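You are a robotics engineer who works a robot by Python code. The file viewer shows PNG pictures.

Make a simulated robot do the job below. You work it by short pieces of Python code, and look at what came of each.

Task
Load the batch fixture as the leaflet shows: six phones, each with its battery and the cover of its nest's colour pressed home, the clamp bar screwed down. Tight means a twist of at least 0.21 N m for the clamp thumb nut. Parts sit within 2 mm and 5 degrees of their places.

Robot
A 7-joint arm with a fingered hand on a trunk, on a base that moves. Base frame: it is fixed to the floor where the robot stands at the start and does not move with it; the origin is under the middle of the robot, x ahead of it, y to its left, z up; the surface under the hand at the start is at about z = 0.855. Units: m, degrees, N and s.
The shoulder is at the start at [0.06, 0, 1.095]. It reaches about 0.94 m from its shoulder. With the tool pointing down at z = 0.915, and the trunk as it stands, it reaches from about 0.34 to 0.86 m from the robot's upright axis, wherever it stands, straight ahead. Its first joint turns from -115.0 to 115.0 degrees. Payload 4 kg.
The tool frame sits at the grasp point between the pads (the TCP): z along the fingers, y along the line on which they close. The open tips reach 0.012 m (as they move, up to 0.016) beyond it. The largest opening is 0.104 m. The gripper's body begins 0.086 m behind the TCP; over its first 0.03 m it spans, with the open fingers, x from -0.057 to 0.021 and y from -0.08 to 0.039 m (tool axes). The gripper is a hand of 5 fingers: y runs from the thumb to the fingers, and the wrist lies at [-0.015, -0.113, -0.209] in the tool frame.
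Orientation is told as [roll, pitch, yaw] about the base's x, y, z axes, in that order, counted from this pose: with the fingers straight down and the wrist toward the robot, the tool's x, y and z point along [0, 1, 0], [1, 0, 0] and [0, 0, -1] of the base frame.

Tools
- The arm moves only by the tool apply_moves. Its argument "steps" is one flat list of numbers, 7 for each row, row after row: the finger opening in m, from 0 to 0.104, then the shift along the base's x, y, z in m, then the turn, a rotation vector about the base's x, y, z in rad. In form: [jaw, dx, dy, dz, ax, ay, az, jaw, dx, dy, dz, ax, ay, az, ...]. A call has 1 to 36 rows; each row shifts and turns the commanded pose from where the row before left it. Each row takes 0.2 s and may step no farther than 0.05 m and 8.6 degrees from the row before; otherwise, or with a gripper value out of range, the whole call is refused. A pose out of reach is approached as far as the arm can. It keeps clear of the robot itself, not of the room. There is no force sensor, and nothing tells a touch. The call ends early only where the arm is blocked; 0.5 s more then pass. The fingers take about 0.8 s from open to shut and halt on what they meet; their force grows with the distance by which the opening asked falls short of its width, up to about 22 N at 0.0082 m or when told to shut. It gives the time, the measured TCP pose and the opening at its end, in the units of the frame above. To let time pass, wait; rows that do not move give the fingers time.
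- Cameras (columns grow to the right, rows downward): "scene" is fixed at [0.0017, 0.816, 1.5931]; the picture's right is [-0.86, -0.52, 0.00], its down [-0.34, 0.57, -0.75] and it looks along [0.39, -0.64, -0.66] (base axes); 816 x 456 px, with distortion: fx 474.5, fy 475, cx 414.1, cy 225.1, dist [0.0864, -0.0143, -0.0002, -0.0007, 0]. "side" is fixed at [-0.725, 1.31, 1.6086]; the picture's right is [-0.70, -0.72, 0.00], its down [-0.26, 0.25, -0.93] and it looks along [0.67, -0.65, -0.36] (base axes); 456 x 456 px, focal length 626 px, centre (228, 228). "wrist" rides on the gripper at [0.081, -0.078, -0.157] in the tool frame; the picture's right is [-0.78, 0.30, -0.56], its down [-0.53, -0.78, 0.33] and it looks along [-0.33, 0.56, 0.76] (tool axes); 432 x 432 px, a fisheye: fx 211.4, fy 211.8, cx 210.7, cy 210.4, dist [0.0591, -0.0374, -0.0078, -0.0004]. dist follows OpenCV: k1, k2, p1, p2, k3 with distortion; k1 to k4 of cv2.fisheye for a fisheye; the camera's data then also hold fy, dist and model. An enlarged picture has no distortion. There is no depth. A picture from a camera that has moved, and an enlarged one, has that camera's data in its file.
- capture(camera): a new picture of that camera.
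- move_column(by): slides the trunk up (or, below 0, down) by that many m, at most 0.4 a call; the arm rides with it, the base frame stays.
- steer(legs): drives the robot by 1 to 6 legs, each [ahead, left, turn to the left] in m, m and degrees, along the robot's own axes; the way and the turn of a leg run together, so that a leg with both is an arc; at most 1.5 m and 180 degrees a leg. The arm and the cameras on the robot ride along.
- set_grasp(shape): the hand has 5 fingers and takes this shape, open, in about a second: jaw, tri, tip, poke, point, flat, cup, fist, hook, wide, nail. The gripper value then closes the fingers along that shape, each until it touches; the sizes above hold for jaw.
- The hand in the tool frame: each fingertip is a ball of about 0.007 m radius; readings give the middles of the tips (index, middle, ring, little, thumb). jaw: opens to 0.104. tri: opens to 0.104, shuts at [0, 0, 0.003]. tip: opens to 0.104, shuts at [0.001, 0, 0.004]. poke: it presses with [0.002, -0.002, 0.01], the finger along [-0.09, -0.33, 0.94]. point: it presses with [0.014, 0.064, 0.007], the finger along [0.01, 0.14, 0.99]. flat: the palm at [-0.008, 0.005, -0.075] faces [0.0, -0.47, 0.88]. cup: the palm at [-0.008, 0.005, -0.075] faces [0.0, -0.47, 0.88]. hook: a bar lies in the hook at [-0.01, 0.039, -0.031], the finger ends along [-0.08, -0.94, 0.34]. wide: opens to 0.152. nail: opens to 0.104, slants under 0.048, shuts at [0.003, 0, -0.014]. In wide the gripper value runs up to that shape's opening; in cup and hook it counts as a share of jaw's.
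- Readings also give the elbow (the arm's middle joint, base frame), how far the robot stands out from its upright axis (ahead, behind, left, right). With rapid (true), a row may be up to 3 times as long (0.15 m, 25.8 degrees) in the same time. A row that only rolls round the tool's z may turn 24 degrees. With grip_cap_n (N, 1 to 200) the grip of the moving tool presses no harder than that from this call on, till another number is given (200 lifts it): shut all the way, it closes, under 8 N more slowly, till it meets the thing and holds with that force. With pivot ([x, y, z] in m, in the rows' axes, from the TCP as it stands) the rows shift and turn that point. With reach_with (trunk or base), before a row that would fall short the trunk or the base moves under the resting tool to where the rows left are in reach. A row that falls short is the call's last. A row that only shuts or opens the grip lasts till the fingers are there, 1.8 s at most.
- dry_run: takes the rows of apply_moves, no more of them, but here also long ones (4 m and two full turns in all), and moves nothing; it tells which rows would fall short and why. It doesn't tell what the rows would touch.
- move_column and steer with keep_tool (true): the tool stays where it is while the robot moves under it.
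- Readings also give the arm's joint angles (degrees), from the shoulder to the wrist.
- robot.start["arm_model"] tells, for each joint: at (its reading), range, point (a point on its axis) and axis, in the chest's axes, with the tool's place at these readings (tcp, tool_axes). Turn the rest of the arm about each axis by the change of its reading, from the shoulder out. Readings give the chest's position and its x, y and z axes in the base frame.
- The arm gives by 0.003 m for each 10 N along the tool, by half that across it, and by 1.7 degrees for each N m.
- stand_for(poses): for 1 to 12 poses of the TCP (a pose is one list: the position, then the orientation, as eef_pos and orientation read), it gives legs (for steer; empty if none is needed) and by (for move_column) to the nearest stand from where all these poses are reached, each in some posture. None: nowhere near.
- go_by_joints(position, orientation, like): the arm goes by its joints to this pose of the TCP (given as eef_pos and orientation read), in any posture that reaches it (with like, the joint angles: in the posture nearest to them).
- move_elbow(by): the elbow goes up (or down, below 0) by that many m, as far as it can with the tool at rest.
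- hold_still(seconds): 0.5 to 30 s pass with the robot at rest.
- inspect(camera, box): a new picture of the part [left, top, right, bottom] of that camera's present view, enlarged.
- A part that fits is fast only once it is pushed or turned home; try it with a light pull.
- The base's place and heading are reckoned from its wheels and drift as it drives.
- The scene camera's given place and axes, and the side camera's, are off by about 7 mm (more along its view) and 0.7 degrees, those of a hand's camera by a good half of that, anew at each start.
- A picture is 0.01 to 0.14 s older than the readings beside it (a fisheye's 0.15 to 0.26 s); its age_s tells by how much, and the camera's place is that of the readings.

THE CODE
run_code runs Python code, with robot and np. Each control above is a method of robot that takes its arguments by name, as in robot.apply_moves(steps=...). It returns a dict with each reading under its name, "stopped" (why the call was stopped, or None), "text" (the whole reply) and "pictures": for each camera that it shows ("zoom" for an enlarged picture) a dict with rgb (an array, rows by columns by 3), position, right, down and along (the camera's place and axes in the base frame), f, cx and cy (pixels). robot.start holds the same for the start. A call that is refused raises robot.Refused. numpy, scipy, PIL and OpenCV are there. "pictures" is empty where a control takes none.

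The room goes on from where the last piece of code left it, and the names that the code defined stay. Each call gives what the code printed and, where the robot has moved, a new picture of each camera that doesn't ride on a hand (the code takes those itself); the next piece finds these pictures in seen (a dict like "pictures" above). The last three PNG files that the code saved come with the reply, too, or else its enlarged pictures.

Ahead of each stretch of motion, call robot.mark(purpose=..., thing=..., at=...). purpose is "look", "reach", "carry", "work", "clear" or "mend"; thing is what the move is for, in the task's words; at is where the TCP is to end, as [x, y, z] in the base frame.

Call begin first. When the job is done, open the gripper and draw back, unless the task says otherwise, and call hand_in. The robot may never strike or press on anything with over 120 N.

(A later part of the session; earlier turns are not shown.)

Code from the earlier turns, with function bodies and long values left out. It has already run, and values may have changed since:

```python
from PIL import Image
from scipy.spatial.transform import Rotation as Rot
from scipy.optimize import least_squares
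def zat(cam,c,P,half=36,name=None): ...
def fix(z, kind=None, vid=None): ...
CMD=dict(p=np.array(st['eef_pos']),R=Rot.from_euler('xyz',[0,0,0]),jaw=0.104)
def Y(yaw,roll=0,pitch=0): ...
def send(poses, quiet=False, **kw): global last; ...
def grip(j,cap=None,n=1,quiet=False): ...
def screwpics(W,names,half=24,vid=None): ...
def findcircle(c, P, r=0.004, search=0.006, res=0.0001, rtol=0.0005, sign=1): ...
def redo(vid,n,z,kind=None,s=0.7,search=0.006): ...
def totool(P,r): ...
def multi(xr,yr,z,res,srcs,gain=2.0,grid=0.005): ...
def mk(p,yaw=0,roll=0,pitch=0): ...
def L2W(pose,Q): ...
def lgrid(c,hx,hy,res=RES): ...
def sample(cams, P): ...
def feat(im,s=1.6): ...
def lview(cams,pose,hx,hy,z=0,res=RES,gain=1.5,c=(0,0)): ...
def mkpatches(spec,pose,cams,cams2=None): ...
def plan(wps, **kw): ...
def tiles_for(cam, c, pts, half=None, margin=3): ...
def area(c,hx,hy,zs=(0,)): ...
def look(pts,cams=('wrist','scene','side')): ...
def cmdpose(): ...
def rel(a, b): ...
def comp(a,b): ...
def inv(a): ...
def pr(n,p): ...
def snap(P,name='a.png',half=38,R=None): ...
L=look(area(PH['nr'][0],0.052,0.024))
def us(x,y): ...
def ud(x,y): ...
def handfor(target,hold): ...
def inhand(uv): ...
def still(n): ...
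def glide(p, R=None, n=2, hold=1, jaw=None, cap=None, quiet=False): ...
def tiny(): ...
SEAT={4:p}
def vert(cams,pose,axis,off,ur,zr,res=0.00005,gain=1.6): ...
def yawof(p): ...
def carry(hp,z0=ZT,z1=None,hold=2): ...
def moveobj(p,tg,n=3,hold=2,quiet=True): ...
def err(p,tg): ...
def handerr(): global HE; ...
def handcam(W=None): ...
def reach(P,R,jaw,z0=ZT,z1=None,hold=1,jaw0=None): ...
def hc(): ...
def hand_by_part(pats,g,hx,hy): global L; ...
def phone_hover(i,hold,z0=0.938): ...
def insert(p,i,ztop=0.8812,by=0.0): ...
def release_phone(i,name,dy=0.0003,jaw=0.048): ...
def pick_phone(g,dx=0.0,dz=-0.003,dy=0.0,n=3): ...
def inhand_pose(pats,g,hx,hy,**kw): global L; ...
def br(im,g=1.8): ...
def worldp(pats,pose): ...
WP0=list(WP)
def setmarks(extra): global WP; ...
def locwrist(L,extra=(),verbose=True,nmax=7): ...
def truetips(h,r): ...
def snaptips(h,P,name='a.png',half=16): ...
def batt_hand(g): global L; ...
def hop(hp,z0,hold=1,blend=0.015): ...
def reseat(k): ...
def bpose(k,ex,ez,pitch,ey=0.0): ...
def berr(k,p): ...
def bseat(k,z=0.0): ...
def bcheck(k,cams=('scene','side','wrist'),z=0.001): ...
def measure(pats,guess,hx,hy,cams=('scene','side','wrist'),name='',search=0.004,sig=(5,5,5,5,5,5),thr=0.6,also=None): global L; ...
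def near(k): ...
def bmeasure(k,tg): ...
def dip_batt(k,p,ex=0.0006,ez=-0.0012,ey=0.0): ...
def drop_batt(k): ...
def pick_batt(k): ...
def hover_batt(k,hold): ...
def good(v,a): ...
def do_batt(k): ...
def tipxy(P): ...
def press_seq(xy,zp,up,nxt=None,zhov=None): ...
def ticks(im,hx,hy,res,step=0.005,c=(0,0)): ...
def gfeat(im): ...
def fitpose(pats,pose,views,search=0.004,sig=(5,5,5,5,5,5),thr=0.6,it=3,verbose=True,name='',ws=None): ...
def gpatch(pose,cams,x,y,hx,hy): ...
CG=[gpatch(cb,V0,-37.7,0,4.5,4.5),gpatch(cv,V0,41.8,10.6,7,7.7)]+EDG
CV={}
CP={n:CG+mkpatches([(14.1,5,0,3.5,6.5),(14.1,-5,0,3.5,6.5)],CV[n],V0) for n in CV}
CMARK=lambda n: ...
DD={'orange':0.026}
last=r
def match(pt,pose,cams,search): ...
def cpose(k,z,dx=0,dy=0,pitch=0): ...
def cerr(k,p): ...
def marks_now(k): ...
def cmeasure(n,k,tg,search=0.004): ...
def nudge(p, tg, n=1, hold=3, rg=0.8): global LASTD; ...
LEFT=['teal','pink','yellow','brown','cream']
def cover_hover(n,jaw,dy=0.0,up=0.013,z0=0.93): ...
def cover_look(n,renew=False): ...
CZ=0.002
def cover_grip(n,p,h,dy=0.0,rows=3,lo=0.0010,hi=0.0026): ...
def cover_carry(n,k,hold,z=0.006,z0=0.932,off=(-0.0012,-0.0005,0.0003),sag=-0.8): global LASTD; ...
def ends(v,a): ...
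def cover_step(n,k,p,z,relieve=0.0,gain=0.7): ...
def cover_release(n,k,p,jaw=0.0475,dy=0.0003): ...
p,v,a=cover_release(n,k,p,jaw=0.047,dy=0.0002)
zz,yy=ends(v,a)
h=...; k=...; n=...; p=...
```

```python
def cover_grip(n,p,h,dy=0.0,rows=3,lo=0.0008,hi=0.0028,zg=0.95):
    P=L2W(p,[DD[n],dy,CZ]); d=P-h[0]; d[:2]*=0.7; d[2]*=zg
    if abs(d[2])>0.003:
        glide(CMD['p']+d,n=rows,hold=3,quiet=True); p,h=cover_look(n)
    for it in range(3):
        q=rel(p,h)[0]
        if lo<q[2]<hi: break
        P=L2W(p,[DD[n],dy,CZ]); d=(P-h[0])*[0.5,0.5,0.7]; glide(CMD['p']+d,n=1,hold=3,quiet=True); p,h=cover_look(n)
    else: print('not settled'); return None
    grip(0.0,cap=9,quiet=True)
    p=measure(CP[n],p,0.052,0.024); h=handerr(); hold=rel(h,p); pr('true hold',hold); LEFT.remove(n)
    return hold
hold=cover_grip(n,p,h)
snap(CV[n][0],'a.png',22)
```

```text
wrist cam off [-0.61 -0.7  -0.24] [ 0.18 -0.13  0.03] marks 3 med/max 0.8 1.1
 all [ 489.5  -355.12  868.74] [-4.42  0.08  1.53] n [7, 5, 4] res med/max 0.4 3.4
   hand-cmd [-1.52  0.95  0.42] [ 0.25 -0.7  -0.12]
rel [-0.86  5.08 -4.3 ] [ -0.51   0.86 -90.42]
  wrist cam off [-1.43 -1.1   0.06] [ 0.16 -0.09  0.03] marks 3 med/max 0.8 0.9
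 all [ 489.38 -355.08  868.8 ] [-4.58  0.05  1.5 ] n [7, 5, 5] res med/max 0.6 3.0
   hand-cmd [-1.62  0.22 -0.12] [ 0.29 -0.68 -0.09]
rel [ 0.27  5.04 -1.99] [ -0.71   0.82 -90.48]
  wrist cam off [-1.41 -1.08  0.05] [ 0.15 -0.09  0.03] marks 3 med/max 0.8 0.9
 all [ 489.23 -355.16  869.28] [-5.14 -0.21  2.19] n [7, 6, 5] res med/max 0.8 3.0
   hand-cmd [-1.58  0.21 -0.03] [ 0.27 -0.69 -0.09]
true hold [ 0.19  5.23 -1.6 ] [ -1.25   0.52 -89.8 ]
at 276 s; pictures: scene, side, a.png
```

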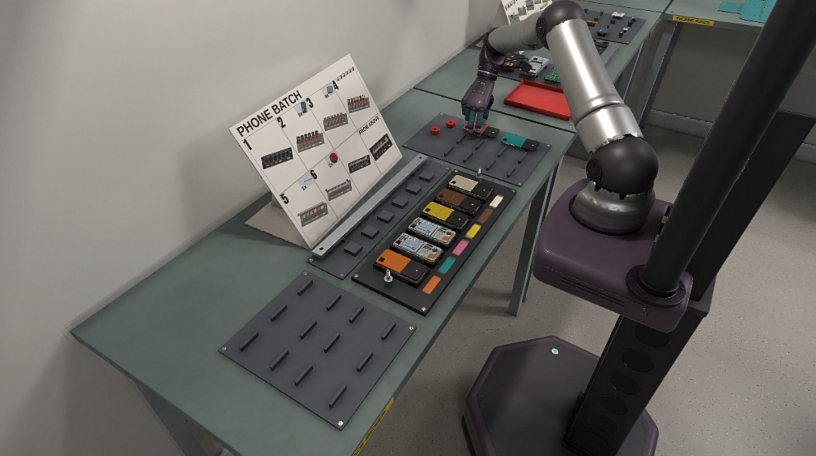

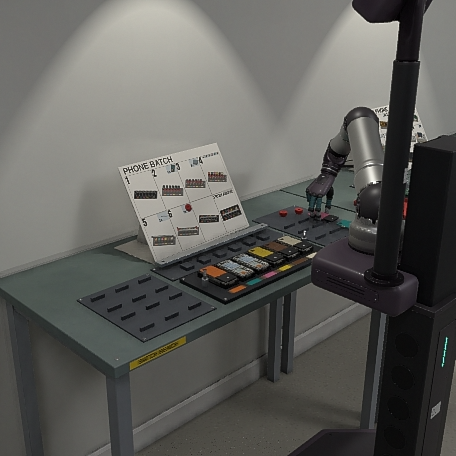

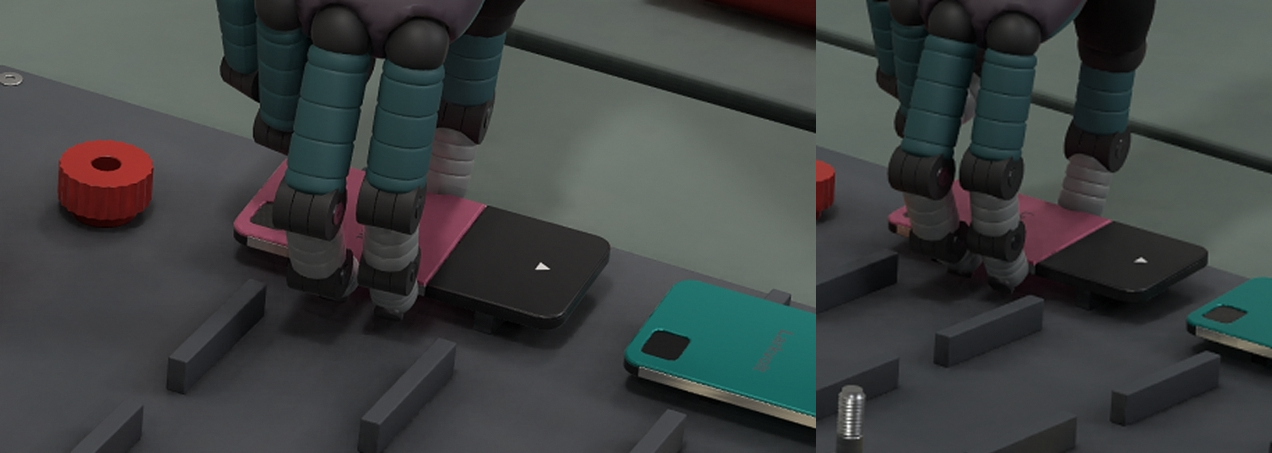

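```python
p,v,a=cover_carry(n,k,hold,z=0.0055,sag=0.4,off=(-0.0024,-0.001,0.0005))
snap(p[0],'a.png',22)
```

```text
wrist cam off [0.16 0.01 0.26] [ 0.04 -0.01  0.03] marks 19 med/max 0.8 2.3
 all [386.62 120.04 887.91] [-1.17 -1.53  0.08] n [7, 5, 5] res med/max 1.4 5.8
   cover vs seat [1.56 0.99 5.59] [-1.2  -1.53 -0.09]
   hand-cmd [-1.14 -0.08  0.27] [-0.14 -0.41  0.17]
true hold [ 0.1   4.93 -1.45] [ -1.93   0.3  -90.25]
at 282 s; pictures: scene, side, a.png
```

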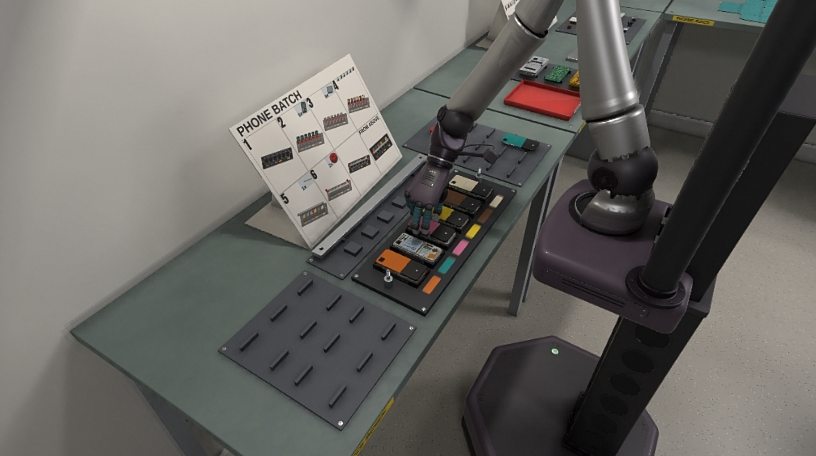

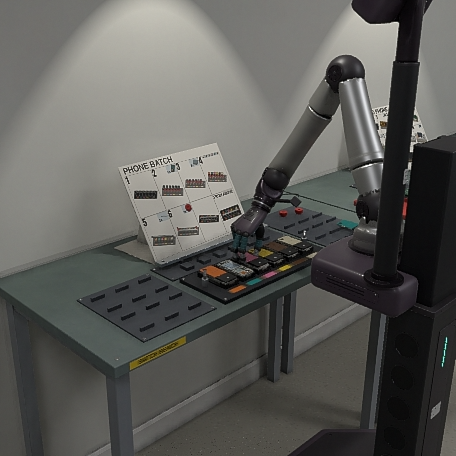

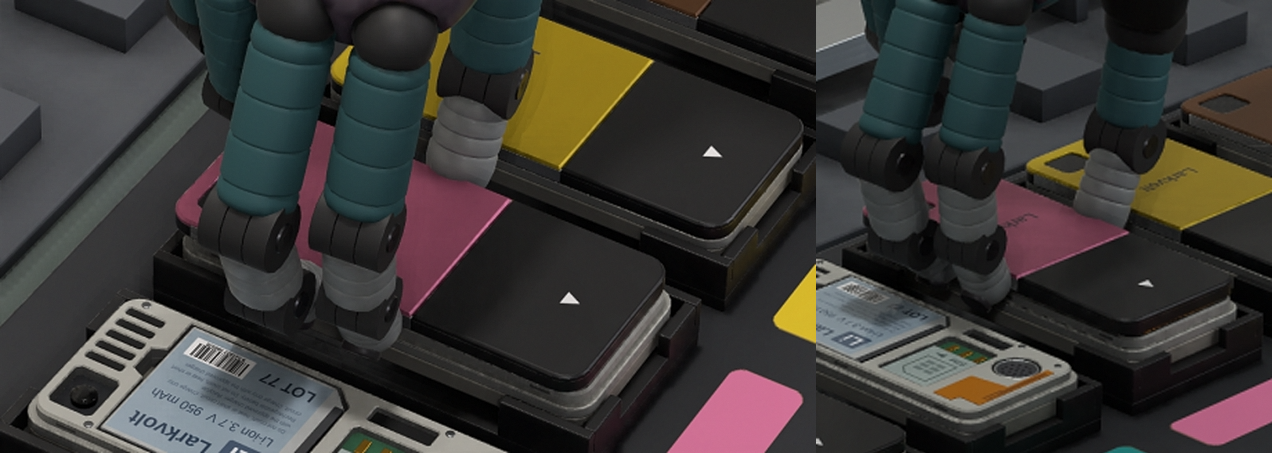

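```python
print(fitpose.obs); print([(i,(q['c']*1e3).round(1),q.get('edge')) for i,q in enumerate(CP['pink'])])
V=[L['wloc'],L['scene'],L['side']]; ws=[0.0001,0.0001,0.0003]
for nm,pp in (('CG',CG),('yellow',CP['yellow']),('brown',CP['brown'])):
    q=fitpose(pp,p,V,name=nm,ws=ws); cerr(k,q); print(fitpose.obs)
```

```text
[(0, 0, 0.96, 2.9), (0, 2, 0.9, 0.5), (0, 3, 0.9, 0.7), (0, 4, 0.9, 0.7), (0, 5, 0.9, 0.5), (0, 6, 0.97, 1.4), (0, 7, 0.98, 1.3), (1, 0, 0.95, 1.0), (1, 2, 0.9, 5.8), (1, 3, 0.9, 4.4), (1, 4, 0.9, 3.4), (1, 5, 0.9, 2.5), (2, 0, 0.96, 0.7), (2, 2, 0.9, 3.4), (2, 3, 0.9, 2.7), (2, 4, 0.9, 1.8), (2, 5, 0.9, 0.9)]
[(0, array([-37.7,   0. ,   0. ]), None), (1, array([41.8, 10.6,  0. ]), None), (2, array([-10.4, -16. ,  -0.7]), 'x'), (3, array([-10.4,  -7. ,  -0.7]), 'x'), (4, array([-10.4,   7. ,  -0.7]), 'x'), (5, array([-10.4,  16. ,  -0.7]), 'x'), (6, array([14.1,  5. ,  0. ]), None), (7, array([14.1, -5. ,  0. ]), None)]
CG [386.79 120.12 886.65] [0.38 0.54 0.16] n [5, 5, 5] res med/max 1.2 4.3
   cover vs seat [1.74 1.07 4.33] [ 0.36  0.54 -0.01]
[(0, 0, 0.96, 1.2), (0, 2, 0.9, 4.3), (0, 3, 0.9, 3.6), (0, 4, 0.9, 2.4), (0, 5, 0.9, 1.3), (1, 0, 0.96, 2.4), (1, 2, 0.9, 1.2), (1, 3, 0.9, 0.7), (1, 4, 0.9, 1.2), (1, 5, 0.9, 1.4), (2, 0, 0.94, 1.1), (2, 2, 0.9, 0.0), (2, 3, 0.9, 0.0), (2, 4, 0.9, 0.1), (2, 5, 0.9, 0.2)]
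yellow [386.79 120.12 886.65] [0.38 0.54 0.16] n [5, 5, 5] res med/max 1.2 4.3
   cover vs seat [1.74 1.07 4.33] [ 0.36  0.54 -0.01]
[(0, 0, 0.96, 1.2), (0, 2, 0.9, 4.3), (0, 3, 0.9, 3.6), (0, 4, 0.9, 2.4), (0, 5, 0.9, 1.3), (1, 0, 0.96, 2.4), (1, 2, 0.9, 1.2), (1, 3, 0.9, 0.7), (1, 4, 0.9, 1.2), (1, 5, 0.9, 1.4), (2, 0, 0.94, 1.1), (2, 2, 0.9, 0.0), (2, 3, 0.9, 0.0), (2, 4, 0.9, 0.1), (2, 5, 0.9, 0.2)]
brown [386.79 120.12 886.65] [0.38 0.54 0.16] n [5, 5, 5] res med/max 1.2 4.3
   cover vs seat [1.74 1.07 4.33] [ 0.36  0.54 -0.01]
[(0, 0, 0.96, 1.2), (0, 2, 0.9, 4.3), (0, 3, 0.9, 3.6), (0, 4, 0.9, 2.4), (0, 5, 0.9, 1.3), (1, 0, 0.96, 2.4), (1, 2, 0.9, 1.2), (1, 3, 0.9, 0.7), (1, 4, 0.9, 1.2), (1, 5, 0.9, 1.4), (2, 0, 0.94, 1.1), (2, 2, 0.9, 0.0), (2, 3, 0.9, 0.0), (2, 4, 0.9, 0.1), (2, 5, 0.9, 0.2)]
at 282 s; pictures: none, as the robot has not moved
```

```python
p,v,a=cover_step(n,k,p,0.0041,gain=0.7)
print(fitpose.obs)
tiny()
```

```text
cover vs seat [1.56 0.99 5.59] [-1.2  -1.53 -0.09]
   step [-1.08 -0.7  -0.08] -1.49 [0.72 0.74 0.06]
  wrist cam off [-0.69 -0.55  0.18] [ 0.   -0.03  0.14] marks 18 med/max 0.8 1.7
 all [385.25 118.44 886.49] [ 0.92 -1.17 -0.69] n [7, 5, 5] res med/max 0.6 2.8
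   cover vs seat [ 0.19 -0.61  4.17] [ 0.9  -1.17 -0.86]
   hand-cmd [-1.2  -1.06  0.83] [-0.01 -0.52  0.12]
   ends z [3.32 5.36] y [ 0.13 -1.34]
[(0, 0, 0.96, 1.4), (0, 2, 0.9, 0.3), (0, 3, 0.9, 0.4), (0, 4, 0.9, 0.1), (0, 5, 0.9, 0.0), (0, 6, 0.97, 2.7), (0, 7, 0.98, 2.8), (1, 0, 0.95, 0.6), (1, 2, 0.9, 1.3), (1, 3, 0.9, 1.0), (1, 4, 0.9, 1.2), (1, 5, 0.9, 1.8), (2, 0, 0.96, 0.3), (2, 2, 0.9, 0.6), (2, 3, 0.9, 0.5), (2, 4, 0.9, 0.3), (2, 5, 0.9, 0.1)]
at 283 s; pictures: scene, side, t.png
```

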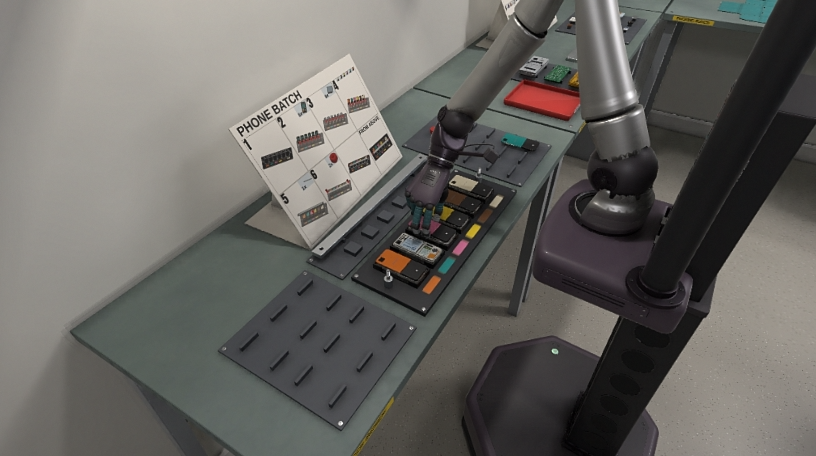

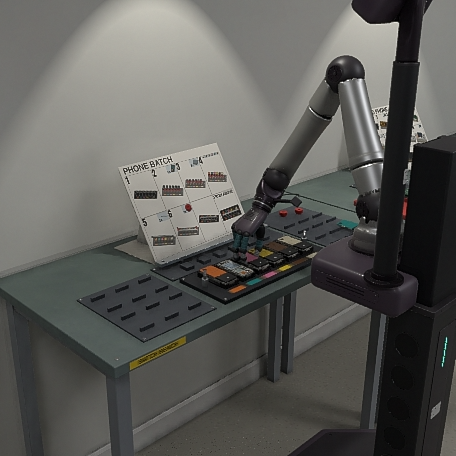

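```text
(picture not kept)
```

```python
V=[L['wloc'],L['scene'],L['side']]
q=fitpose(CG,p,V,name='CG',ws=ws); cerr(k,q); print(fitpose.obs)
# logo offset against the brown/yellow templates
for nm in ('yellow','brown','cream'):
    for i in (6,7):
        pt=CP[nm][i]
        for sgn in (1,-1):
            m=match(dict(pt,t=pt['t']*sgn),q,L['wloc'],0.002)
            if m is not None and m[1]>0.5: print(nm,i,sgn,(rel(q,(m[0],Y(0)))[0]*1e3-pt['c']*1e3).round(2),round(m[1],2))
for i in (6,7):
    pt=CP['pink'][i]; m=match(pt,q,L['wloc'],0.002); print('pink',i,(rel(q,(m[0],Y(0)))[0]*1e3-pt['c']*1e3).round(2),round(m[1],2))
Image.fromarray(np.hstack([lview(L['wloc'],q,0.06,0.035,res=0.00015),lview(L['scene'],q,0.06,0.035,res=0.00015)])).save('b.png')
```

```text
CG [385.32 118.63 886.13] [ 1.34 -0.51 -0.41] n [5, 5, 5] res med/max 0.5 1.1
   cover vs seat [ 0.26 -0.41  3.81] [ 1.32 -0.51 -0.58]
[(0, 0, 0.96, 0.5), (0, 2, 0.9, 0.5), (0, 3, 0.9, 0.7), (0, 4, 0.9, 0.7), (0, 5, 0.9, 0.7), (1, 0, 0.96, 0.7), (1, 2, 0.9, 0.8), (1, 3, 0.9, 0.4), (1, 4, 0.9, 0.5), (1, 5, 0.9, 1.1), (2, 0, 0.95, 0.4), (2, 2, 0.9, 0.2), (2, 3, 0.9, 0.2), (2, 4, 0.9, 0.2), (2, 5, 0.9, 0.3)]
cream 6 1 [ 0.22  0.1  -0.  ] 0.87
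cream 7 1 [ 0.21  0.07 -0.  ] 0.86
pink 6 [ 0.55  0.07 -0.  ] 0.97
pink 7 [ 0.55 -0.01  0.  ] 0.98
at 283 s; pictures: b.png
```

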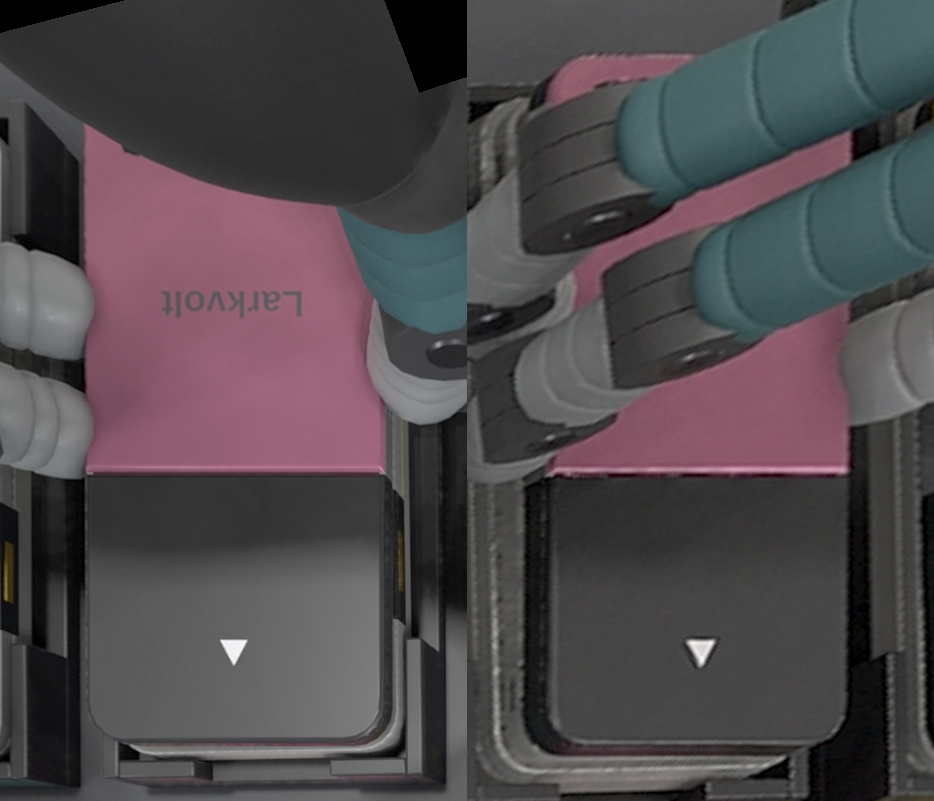

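```python
for i in (6,7): CP['pink'][i]['c']=CP['pink'][i]['c']+[0.00035,0,0]
p=fitpose(CP['pink'],q,V,name='pink',ws=ws)
p,v,a=cover_step(n,k,p,0.0012,gain=0.6)
tiny()
```

```text
pink [385.29 118.55 886.32] [ 1.22 -0.87 -0.53] n [7, 5, 5] res med/max 0.5 1.4
   cover vs seat [ 0.22 -0.5   4.  ] [ 1.19 -0.87 -0.69]
   step [-0.13  0.37 -0.05] -2.8 [-0.72  0.34  0.49]
  wrist cam off [-0.95  0.31 -0.19] [ 0.03  0.02 -0.11] marks 18 med/max 0.7 1.6
 all [384.22 119.21 882.85] [ 0.88 -0.25  0.44] n [7, 5, 5] res med/max 0.6 1.8
   cover vs seat [-0.84  0.16  0.53] [ 0.86 -0.25  0.27]
   hand-cmd [-2.34 -0.64 -0.05] [ 0.46 -0.45  0.12]
   ends z [0.48 0.91] y [-0.07  0.4 ]
at 285 s; pictures: scene, side, t.png
```

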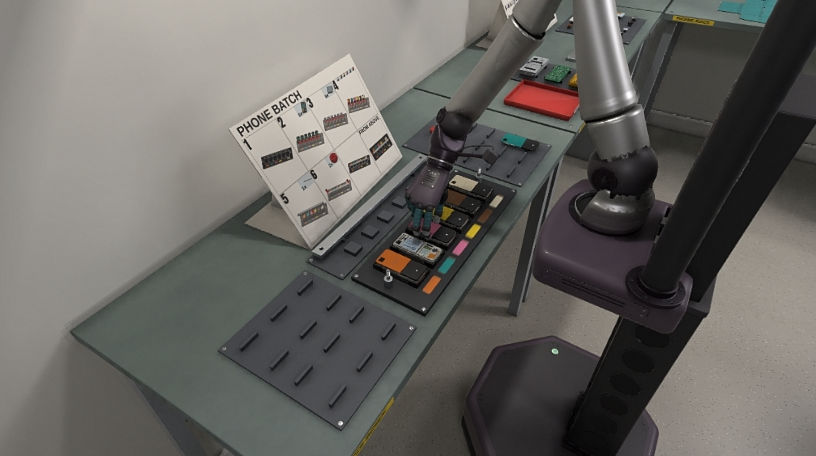

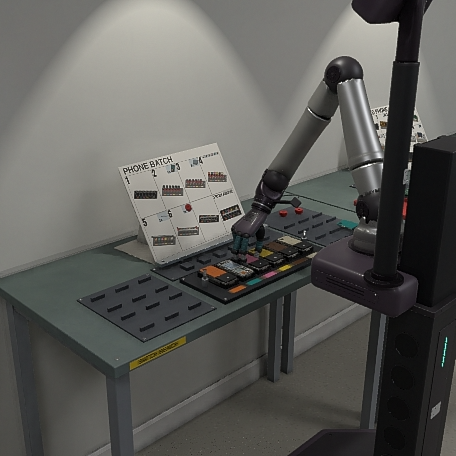

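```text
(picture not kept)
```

```python
p,v,a=cover_release(n,k,p,jaw=0.047,dy=0.0002)
zz,yy=ends(v,a); print(zz,yy)
if zz.max()<1.2:
    n='teal';k=1
    Lx=look(area(CV[n][0],0.052,0.024),('scene','side'))
    q=fitpose(CP[n],CV[n],[Lx['scene'],Lx['side']],name='teal fixed cams',ws=[0.0001,0.0003],sig=(2,2,1,0.3,0.2,2)); pr('before',CV[n]); CV[n]=q; TEAL0=q
    p,h=cover_hover(n,0.052)
    snaptips(h,p[0],'a.png',22)
```

```text
wrist cam off [-0.45 -2.05  1.15] [-0.07 -0.09  0.03] marks 20 med/max 0.8 3.0
 all [384.94 119.9  882.42] [-0.12 -0.02  0.55] n [7, 5, 6] res med/max 0.5 1.5
   cover vs seat [-0.12  0.85  0.1 ] [-0.15 -0.02  0.38]
   hand-cmd [-1.56 -0.29  0.18] [ 0.41 -0.41  0.14]
[0.10901834 0.14910559] [0.53067393 1.1712701 ]
teal fixed cams [ 364.03 -350.93  868.53] [-4.72  0.01  1.81] n [6, 4] res med/max 0.5 2.3
before [ 364.37 -351.39  868.23] [-4.67  0.03  1.55]
 no match
 all [ 364.   -350.96  868.55] [-4.7  -0.03  1.78] n [5, 6, 0] res med/max 2.2 12.4
   hand-cmd [-0.9  -3.37 -0.78] [ 0.13 -0.27 -0.06]
rel [  3.52   5.62 -13.93] [ -0.1    0.23 -89.96]
at 291 s; pictures: scene, side, a.png
```

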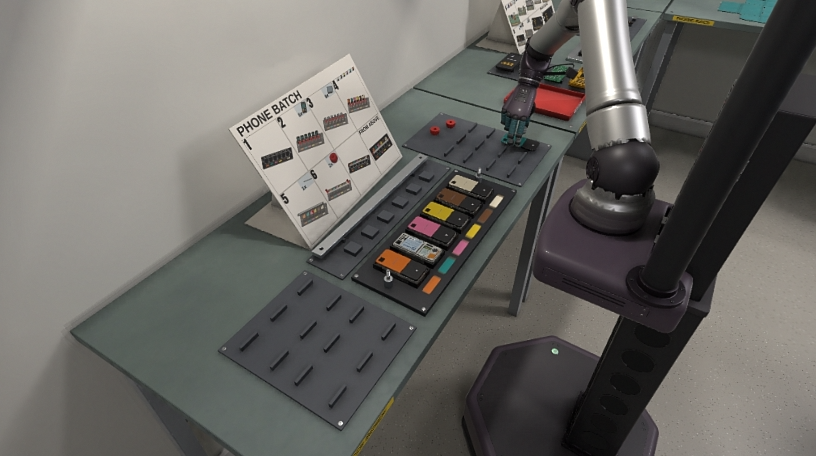

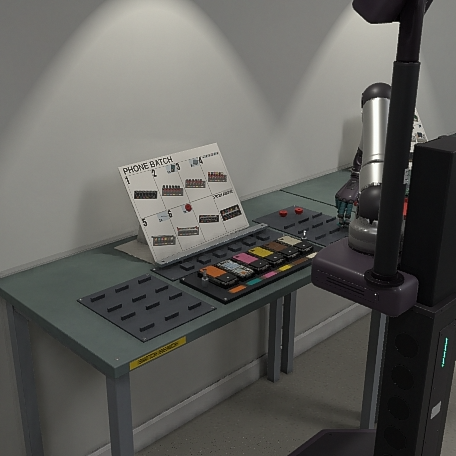

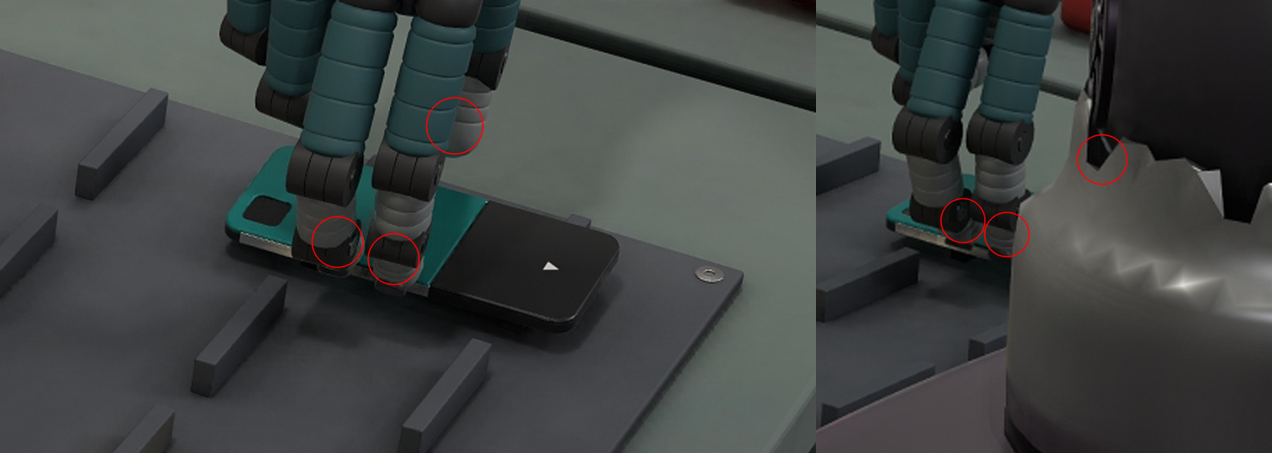

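```python
print([ (q['c']*1e3).round(1) for q in WP0 if q['c'][1]<-0.15])
Image.fromarray(L['W']['rgb']).resize((864,864)).save('b.png')
Image.fromarray(np.hstack([lview(L['wloc'],TEAL0,0.06,0.035,res=0.00015),lview(L['scene'],TEAL0,0.06,0.035,res=0.00015)])).save('a.png')
print(last['eef_pos'],CMD['p'])
```

```text
[array([ 646.6, -180.1,  855.6]), array([ 646.7, -393.9,  855.6]), array([ 293. , -393.3,  855.6]), array([ 292.9, -179.8,  855.6])]
[0.3687, -0.3514, 0.8819] [ 0.37052229 -0.34980735  0.88352647]
at 291 s; pictures: b.png, a.png
```

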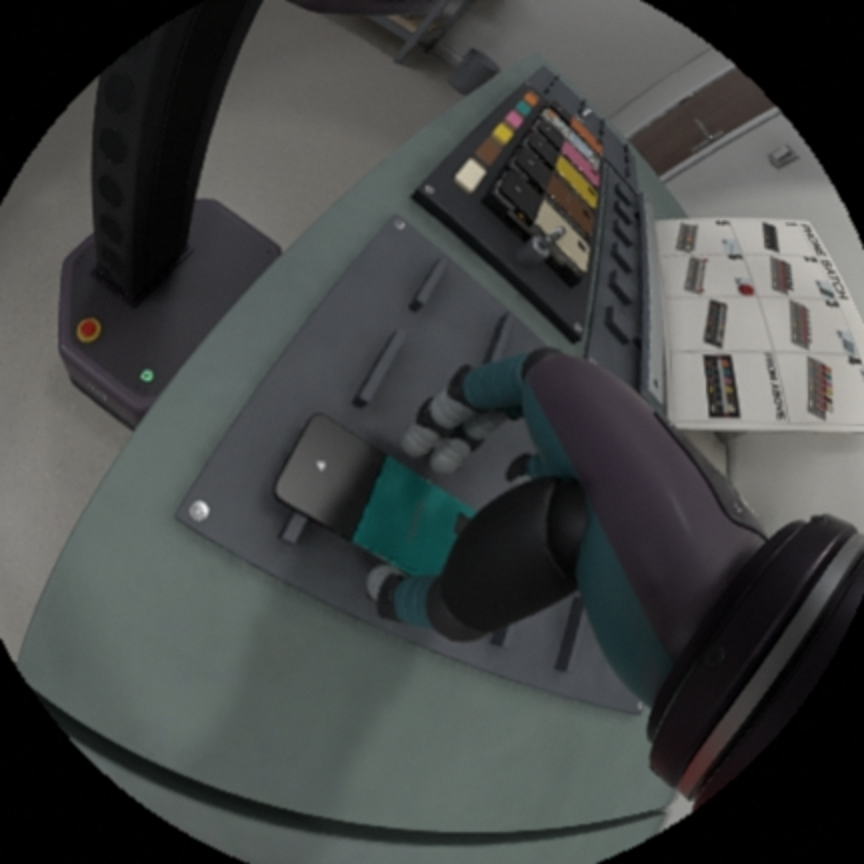

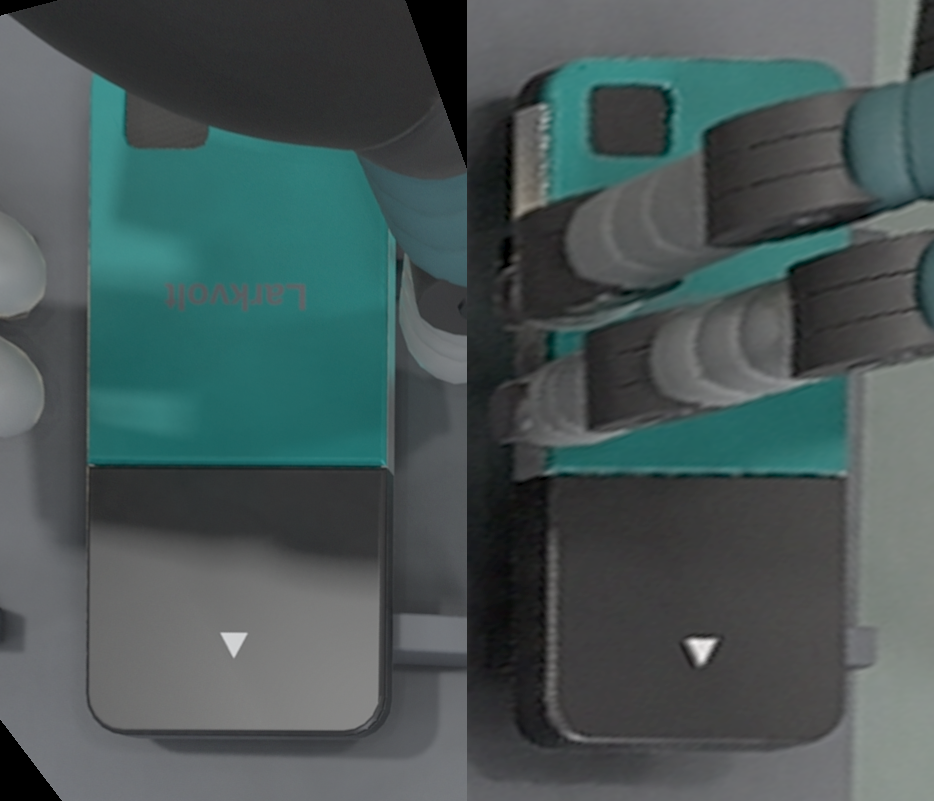

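```python
def locw2(L,circles,pats=(),sig=(1.5,1.5,1.5,0.12,0.12,0.12),verbose=True):
    # locate the wrist camera on bright discs (world centre, radius) and world patches
    Wf=fix(L['W'],'wrist'); o=Wf['position']; obs=[]
    for C,r,sg in circles:
        C=np.array(C); z=fix(zat('wrist',Wf,C,30),'wrist'); c,rr,s=findcircle(z,C,r,0.004,sign=sg)
        if verbose: print('   disc',(C*1e3).round(1),((c-C)*1e3).round(2),round(rr*1e3,2),round(s,3))
        obs.append((C,c,0.0002*np.linalg.norm(C-o)/0.15))
    for pt in pats:
        m=match(dict(pt,c=pt['c']-o),(o,Y(0)),L['wrist'],0.004)
        if m is not None and m[1]>0.75:
            obs.append((pt['c'],m[0],0.0001))
            if verbose: print('   patch',(pt['c']*1e3).round(1),((m[0]-pt['c'])*1e3).round(2),round(m[1],2))
    sg=np.array(sig)*np.r_[[1e-3]*3,[np.pi/180]*3]
    def res(x):
        R=Rot.from_rotvec(x[3:]); out=[]
        for C,c,w in obs:
            d=R.apply(c-o); d/=np.linalg.norm(d); e=C-(o+x[:3]); out.append((e-d*(e@d))/w)
        return np.concatenate(out)
    x=least_squares(lambda x:np.r_[res(x),x/sg],np.zeros(6),x_scale=1e-3,loss='soft_l1',f_scale=2).x; R=Rot.from_rotvec(x[3:])
    print('  wrist cam off',(x[:3]*1e3).round(2),np.degrees(x[3:]).round(2),np.linalg.norm(res(x).reshape(-1,3),axis=1).round(1))
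    L['wloc']=[dict(c,position=o+x[:3]+R.apply(c['position']-o),right=R.apply(c['right']),down=R.apply(c['down']),along=R.apply(c['along'])) for c in L['wrist']]
    return L['wloc']
SCR=[((0.293,-0.3933,0.8556),0.004,1),((0.2929,-0.1798,0.8556),0.004,1)]
print([ (q['hx'],q['hy']) for q in WP0 if q['c'][1]<-0.15])
locw2(L,SCR,worldp([CG[0]],TEAL0)); h=handerr(); pr('rel',rel(h,TEAL0))
Image.fromarray(np.hstack([lview(L['wloc'],TEAL0,0.06,0.035,res=0.00015),lview(L['scene'],TEAL0,0.06,0.035,res=0.00015)])).save('b.png')
snaptips(h,TEAL0[0],'a.png',16)
```

```text
[(0.0055, 0.0055), (0.0055, 0.0055), (0.0055, 0.0055), (0.0055, 0.0055)]
   disc [ 293.  -393.3  855.6] [ 1.13 -0.67  0.  ] 3.78 0.983
   disc [ 292.9 -179.8  855.6] [ 1.35 -0.45  0.  ] 3.81 0.559
   patch [ 326.3 -352.1  868.5] [1.16 0.06 0.  ] 0.94
  wrist cam off [-0.96 -0.07 -0.46] [0.08 0.04 0.  ] [2.2 0.9 0.8]
   hand-cmd [-1.98 -3.23 -1.22] [ 0.21 -0.23 -0.06]
rel [  3.32   4.5  -13.53] [ -0.2    0.23 -89.93]
at 291 s; pictures: b.png, a.png
```

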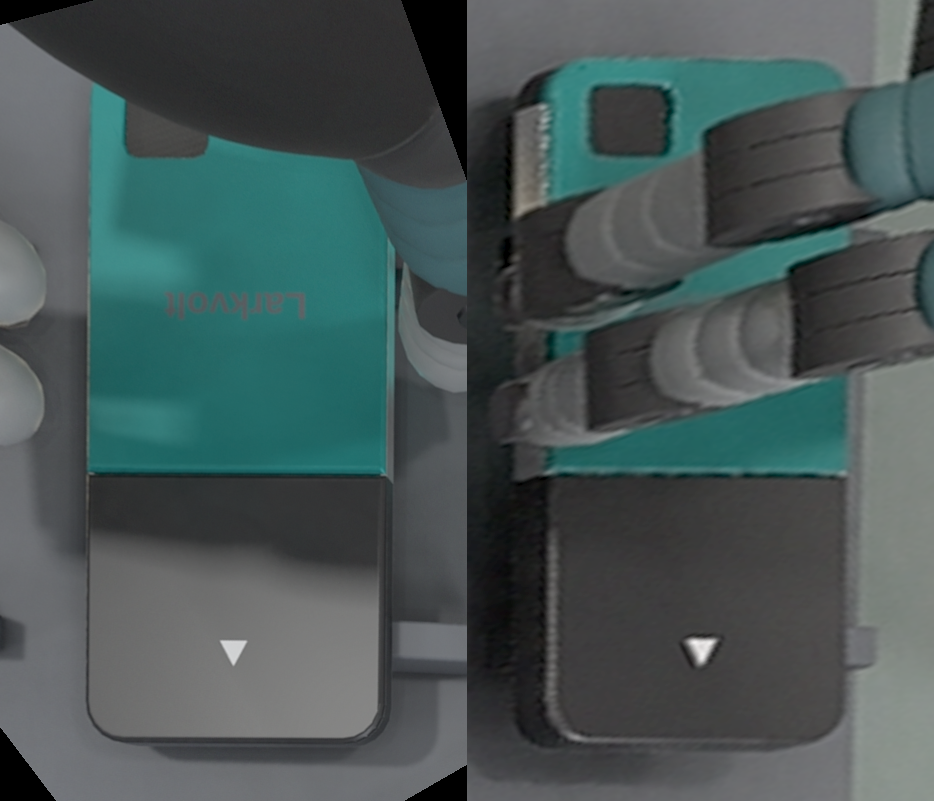

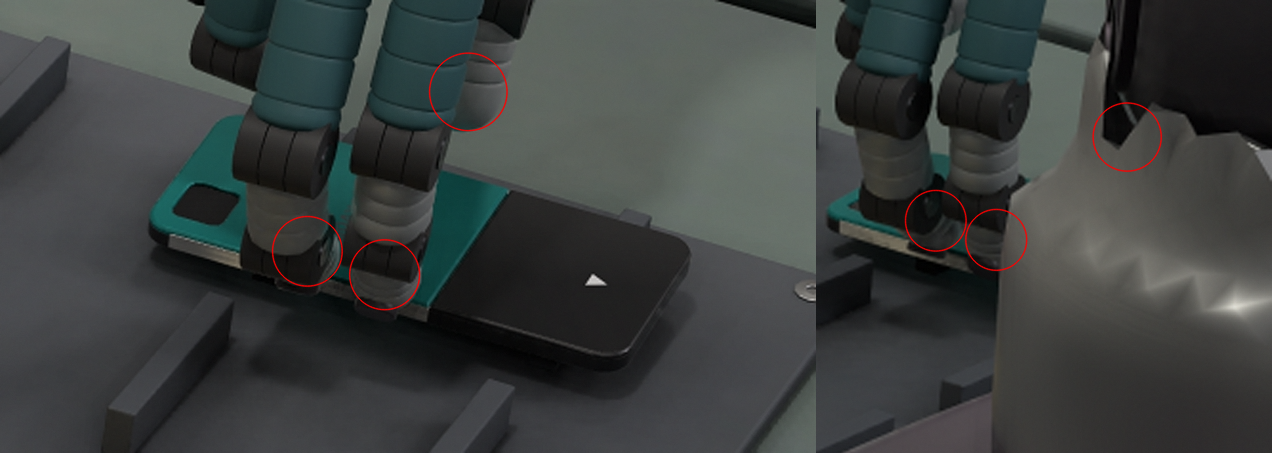

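```python
CP['teal']=CG+mkpatches([(14.1,5,0,3.5,6.5),(14.1,-5,0,3.5,6.5)],TEAL0,L['wloc'])
TM=worldp([CP['teal'][i] for i in (0,6,7)],TEAL0)
def teal_look():
    global L
    L=look(area(TEAL0[0],0.052,0.024),('wrist','scene')); locw2(L,SCR,TM,verbose=False); h=handerr(); pr('rel',rel(h,TEAL0)); return h
p=TEAL0; P=L2W(p,[DD[n],0,CZ]); d=P-h[0]; d[:2]*=0.75; c0=CMD['p'].copy()
send([(c0+d*s,CMD['R'],CMD['jaw']) for s in ([0.6,0.6,0.2],[1,1,0.55],[1,1,0.85],[1,1,1],[1,1,1],[1,1,1],[1,1,1])],quiet=True)
h=teal_look(); q=rel(p,h)[0]
if 0.0008<q[2]<0.0028 and abs(q[1])<0.0016:
    grip(0.0,cap=9,quiet=True)
    L=look(area(TEAL0[0],0.052,0.024),('wrist','scene')); 
    p=fitpose(CP[n],p,[L['scene']],ws=[0.0001],sig=(2,2,0.3,0.5,0.3,2),name='scene'); hold=rel(h,p); pr('hold',hold); LEFT.remove(n)
snaptips(h,TEAL0[0],'a.png',16)
```

```text
wrist cam off [-0.96 -0.54  0.51] [ 0.1   0.05 -0.07] [2.4 1.1 0.4 0.4 0.3]
   hand-cmd [-0.82 -0.7  -0.96] [ 0.25 -0.21 -0.04]
rel [-1.88  6.11 -2.39] [ -0.24   0.21 -89.94]
at 293 s; pictures: scene, side, a.png
```

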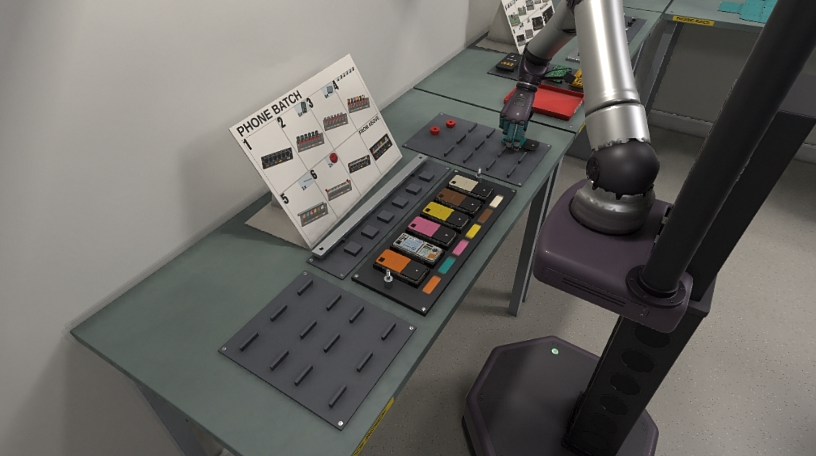

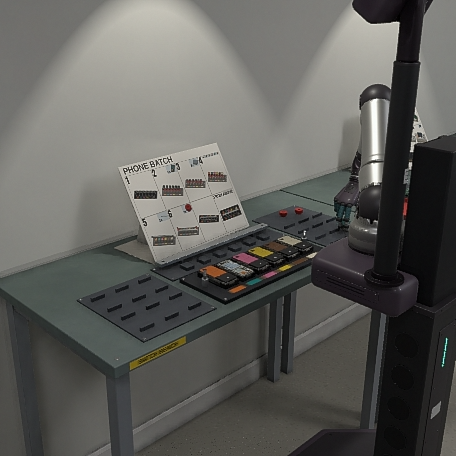

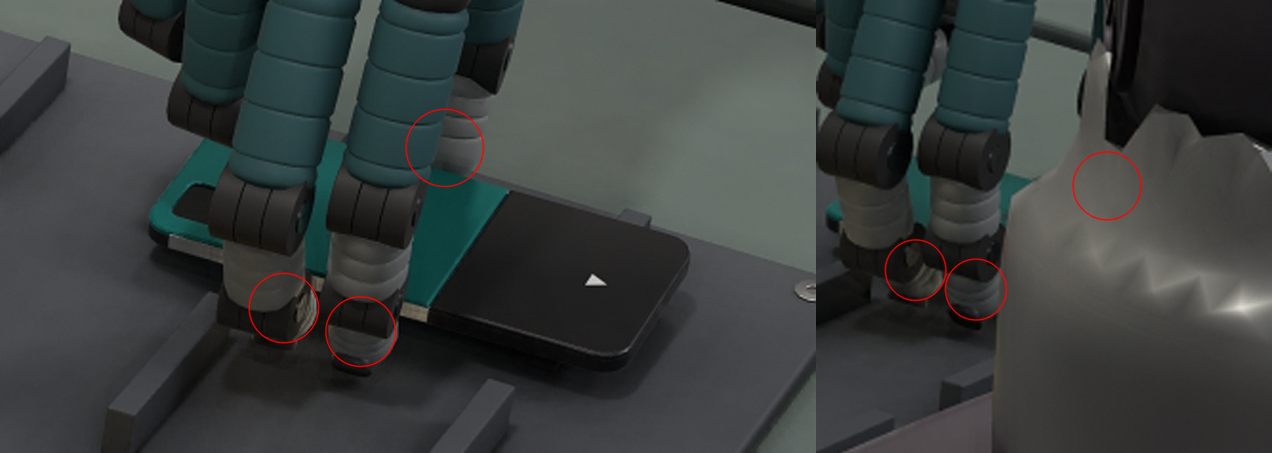

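```python
grip(0.0,cap=9,quiet=True)
L=look(area(TEAL0[0],0.052,0.024),('wrist','scene')); locw2(L,SCR,(),verbose=False)
print(last['fingertips'],last['gripper_width'])
p=fitpose(CP[n],(TEAL0[0]+[0,0.001,0],TEAL0[1]),[L['scene']],ws=[0.0001],sig=(2,2,0.3,0.5,0.3,2),name='scene'); pr('hold (scene)',rel(h,p))
p2=fitpose(CP[n],p,[L['wloc'],L['scene']],ws=[0.0001,0.0001],sig=(2,2,1,1,1,2),name='both'); h2=handerr(); pr('hold (both)',rel(h2,p2))
snaptips(h,TEAL0[0],'a.png',16)
```

```text
wrist cam off [-0.93  0.21  0.71] [ 0.02  0.02 -0.  ] [0.1 0.2]
[[0.0097, 0.0278, 0.0038], [-0.0095, 0.0278, 0.004], [-0.0251, -0.007, -0.0613], [-0.0357, -0.0081, -0.0673], [-0.0006, -0.0266, 0.0033]] 0.0405
scene [ 363.37 -347.51  868.51] [-4.69 -0.06  2.69] n [6] res med/max 0.5 3.1
hold (scene) [ 1.55  6.66 -2.15] [-2.000e-01  7.000e-02 -8.907e+01]
both [ 363.29 -347.05  868.8 ] [-4.73  0.01  2.54] n [7, 6] res med/max 0.5 2.4
   hand-cmd [-0.69 -0.05 -0.8 ] [ 0.18 -0.24  0.02]
hold (both) [ 1.37  6.88 -2.02] [ -0.18   0.18 -89.28]
at 294 s; pictures: scene, side, a.png
```

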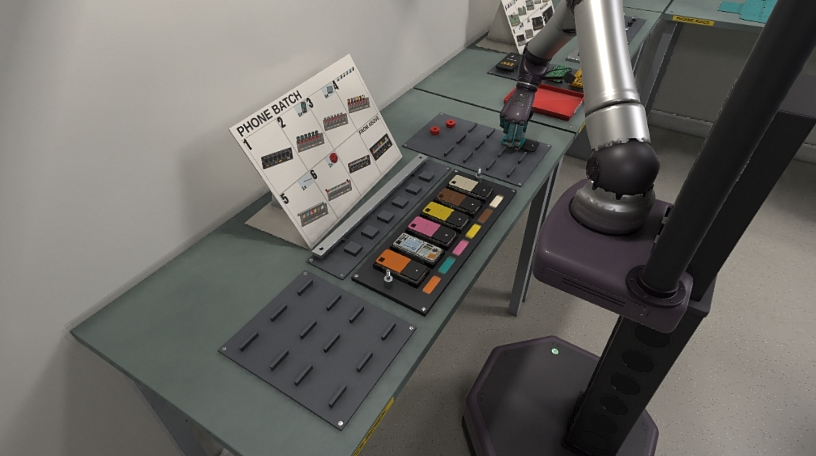

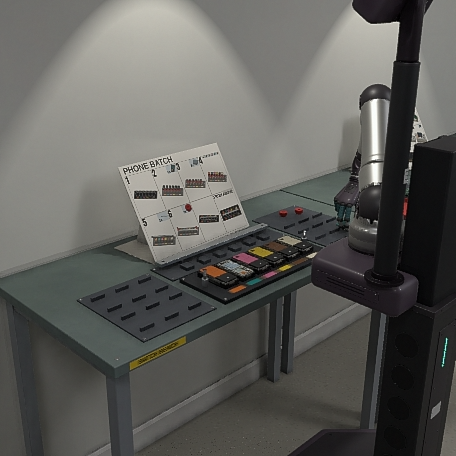

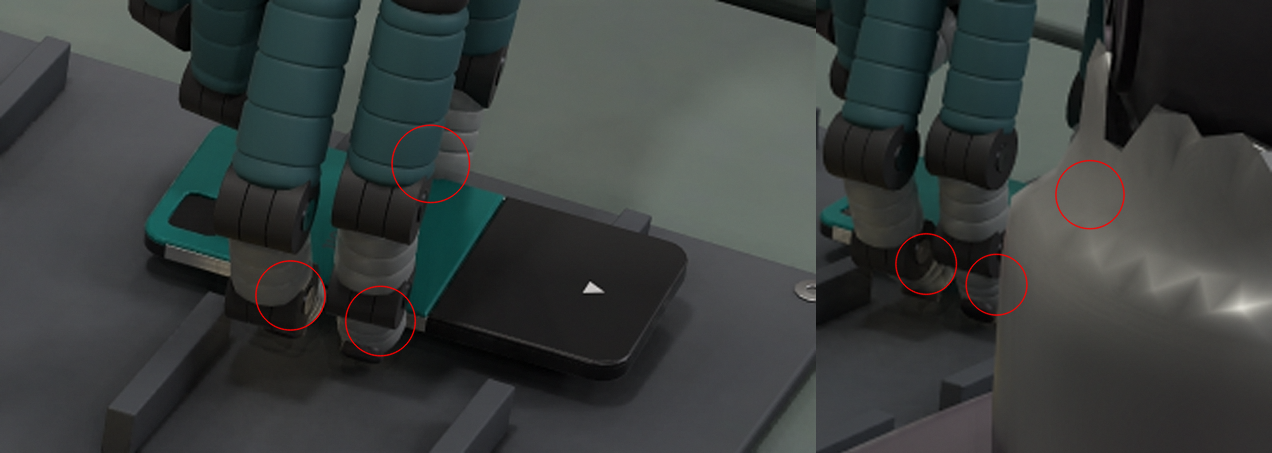

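```python
hold=rel(h2,p2); LEFT.remove('teal') if 'teal' in LEFT else None
robot.mark(purpose="carry",thing="teal cover to the phone in the teal nest",at=[SEAT[k][0][0]+0.007,SEAT[k][0][1],0.886])
hold_=(np.array([0.001,hold[0][1],hold[0][2]-0.0001]),Y(-89.4)*Y(0,-0.2,0.2))
tg=cpose(k,0.006,pitch=-0.3); tg=(tg[0],tg[1]*Y(0,0.7,0)); hp=handfor(tg,hold_); hp=(hp[0]-np.array([-0.0016,-0.0004,0.0003]),hp[1])
z0=0.932
wps=[(CMD['p']+[0,0,0.008],None,None,0.01),([CMD['p'][0],CMD['p'][1],z0],None,None,0.025),([hp[0][0],hp[0][1],z0],hp[1],None),(hp[0],None,None,0.015)]
ps=plan(wps,blend=0.018); send(ps+[ps[-1]]*3,quiet=True)
marks_now(k)
p,v,a,h=cmeasure(n,k,tg,search=0.006); pr('true hold',rel(h,p))
snaptips(h,p[0]+[0.01,0.03,0],'a.png',12)
```

```text
wrist cam off [ 0.08 -1.61  0.7 ] [0.19 0.08 0.04] marks 10 med/max 0.7 1.9
 all [383.1  182.86 887.77] [ 0.82 -1.45  0.73] n [7, 5, 4] res med/max 0.6 1.6
   cover vs seat [-1.31  0.    5.37] [ 0.8  -1.43  0.76]
   hand-cmd [-3.15 -0.75 -0.03] [ 0.2  -0.43  0.2 ]
true hold [ 1.36  6.65 -2.38] [ -0.29  -0.49 -88.83]
at 300 s; pictures: scene, side, a.png
```

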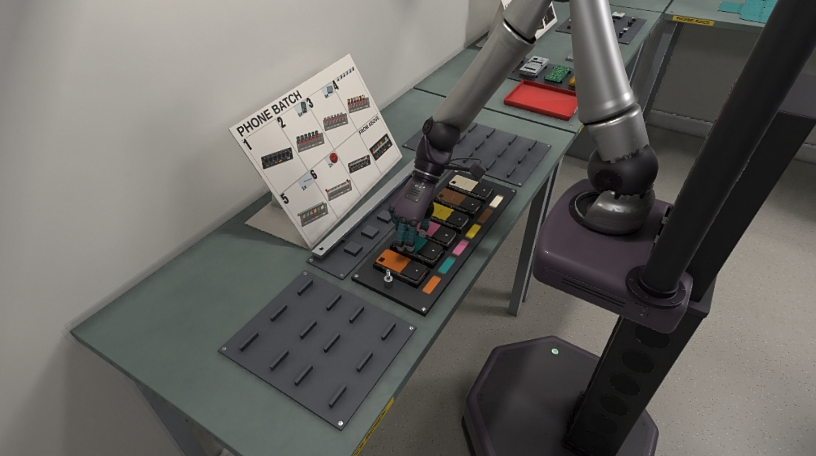

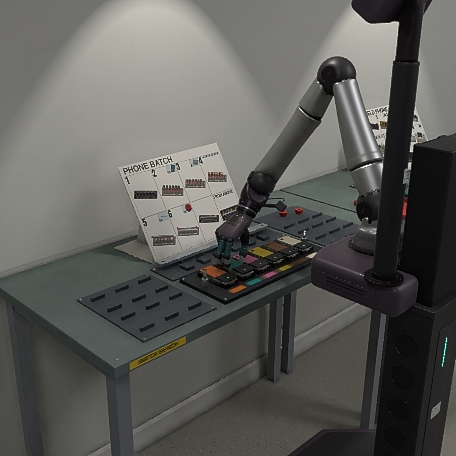

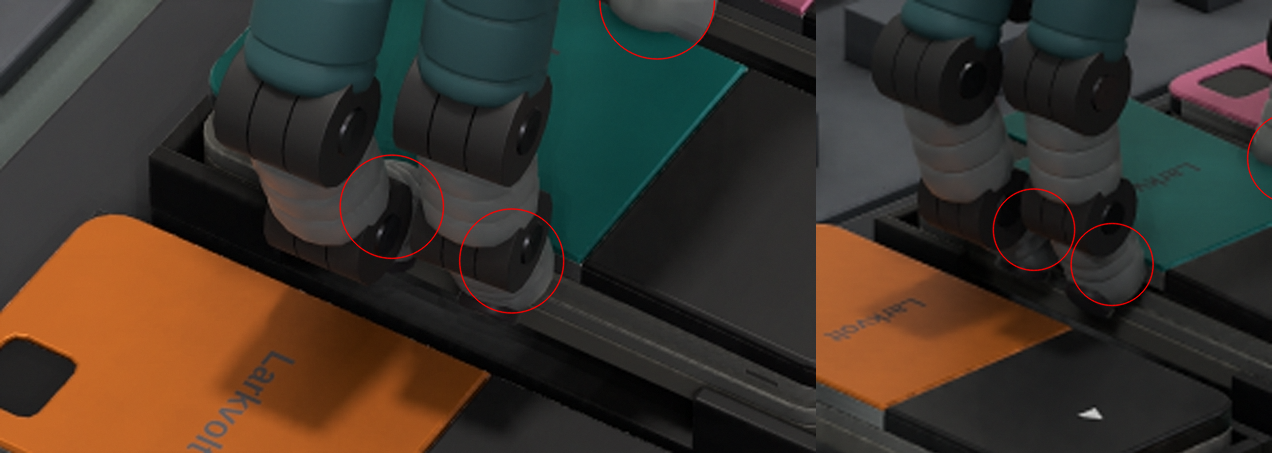

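```python
p,v,a=cover_step(n,k,p,0.0040,gain=0.5)
tiny()
```

```text
cover vs seat [-1.31  0.    5.37] [ 0.8  -1.43  0.76]
   step [ 0.68 -0.07 -0.11] -1.37 [-0.48  0.68 -0.54]
  wrist cam off [-1.26 -1.23 -0.02] [0.09 0.08 0.  ] marks 10 med/max 0.75 2.0
 all [384.43 183.17 886.59] [ 0.45 -0.71  0.1 ] n [7, 5, 5] res med/max 0.4 1.1
   cover vs seat [0.01 0.31 4.19] [ 0.43 -0.7   0.13]
   hand-cmd [-2.47 -0.39  0.13] [ 0.27 -0.39  0.13]
   ends z [3.67 4.88] y [0.2  0.42]
at 302 s; pictures: scene, side, t.png
```

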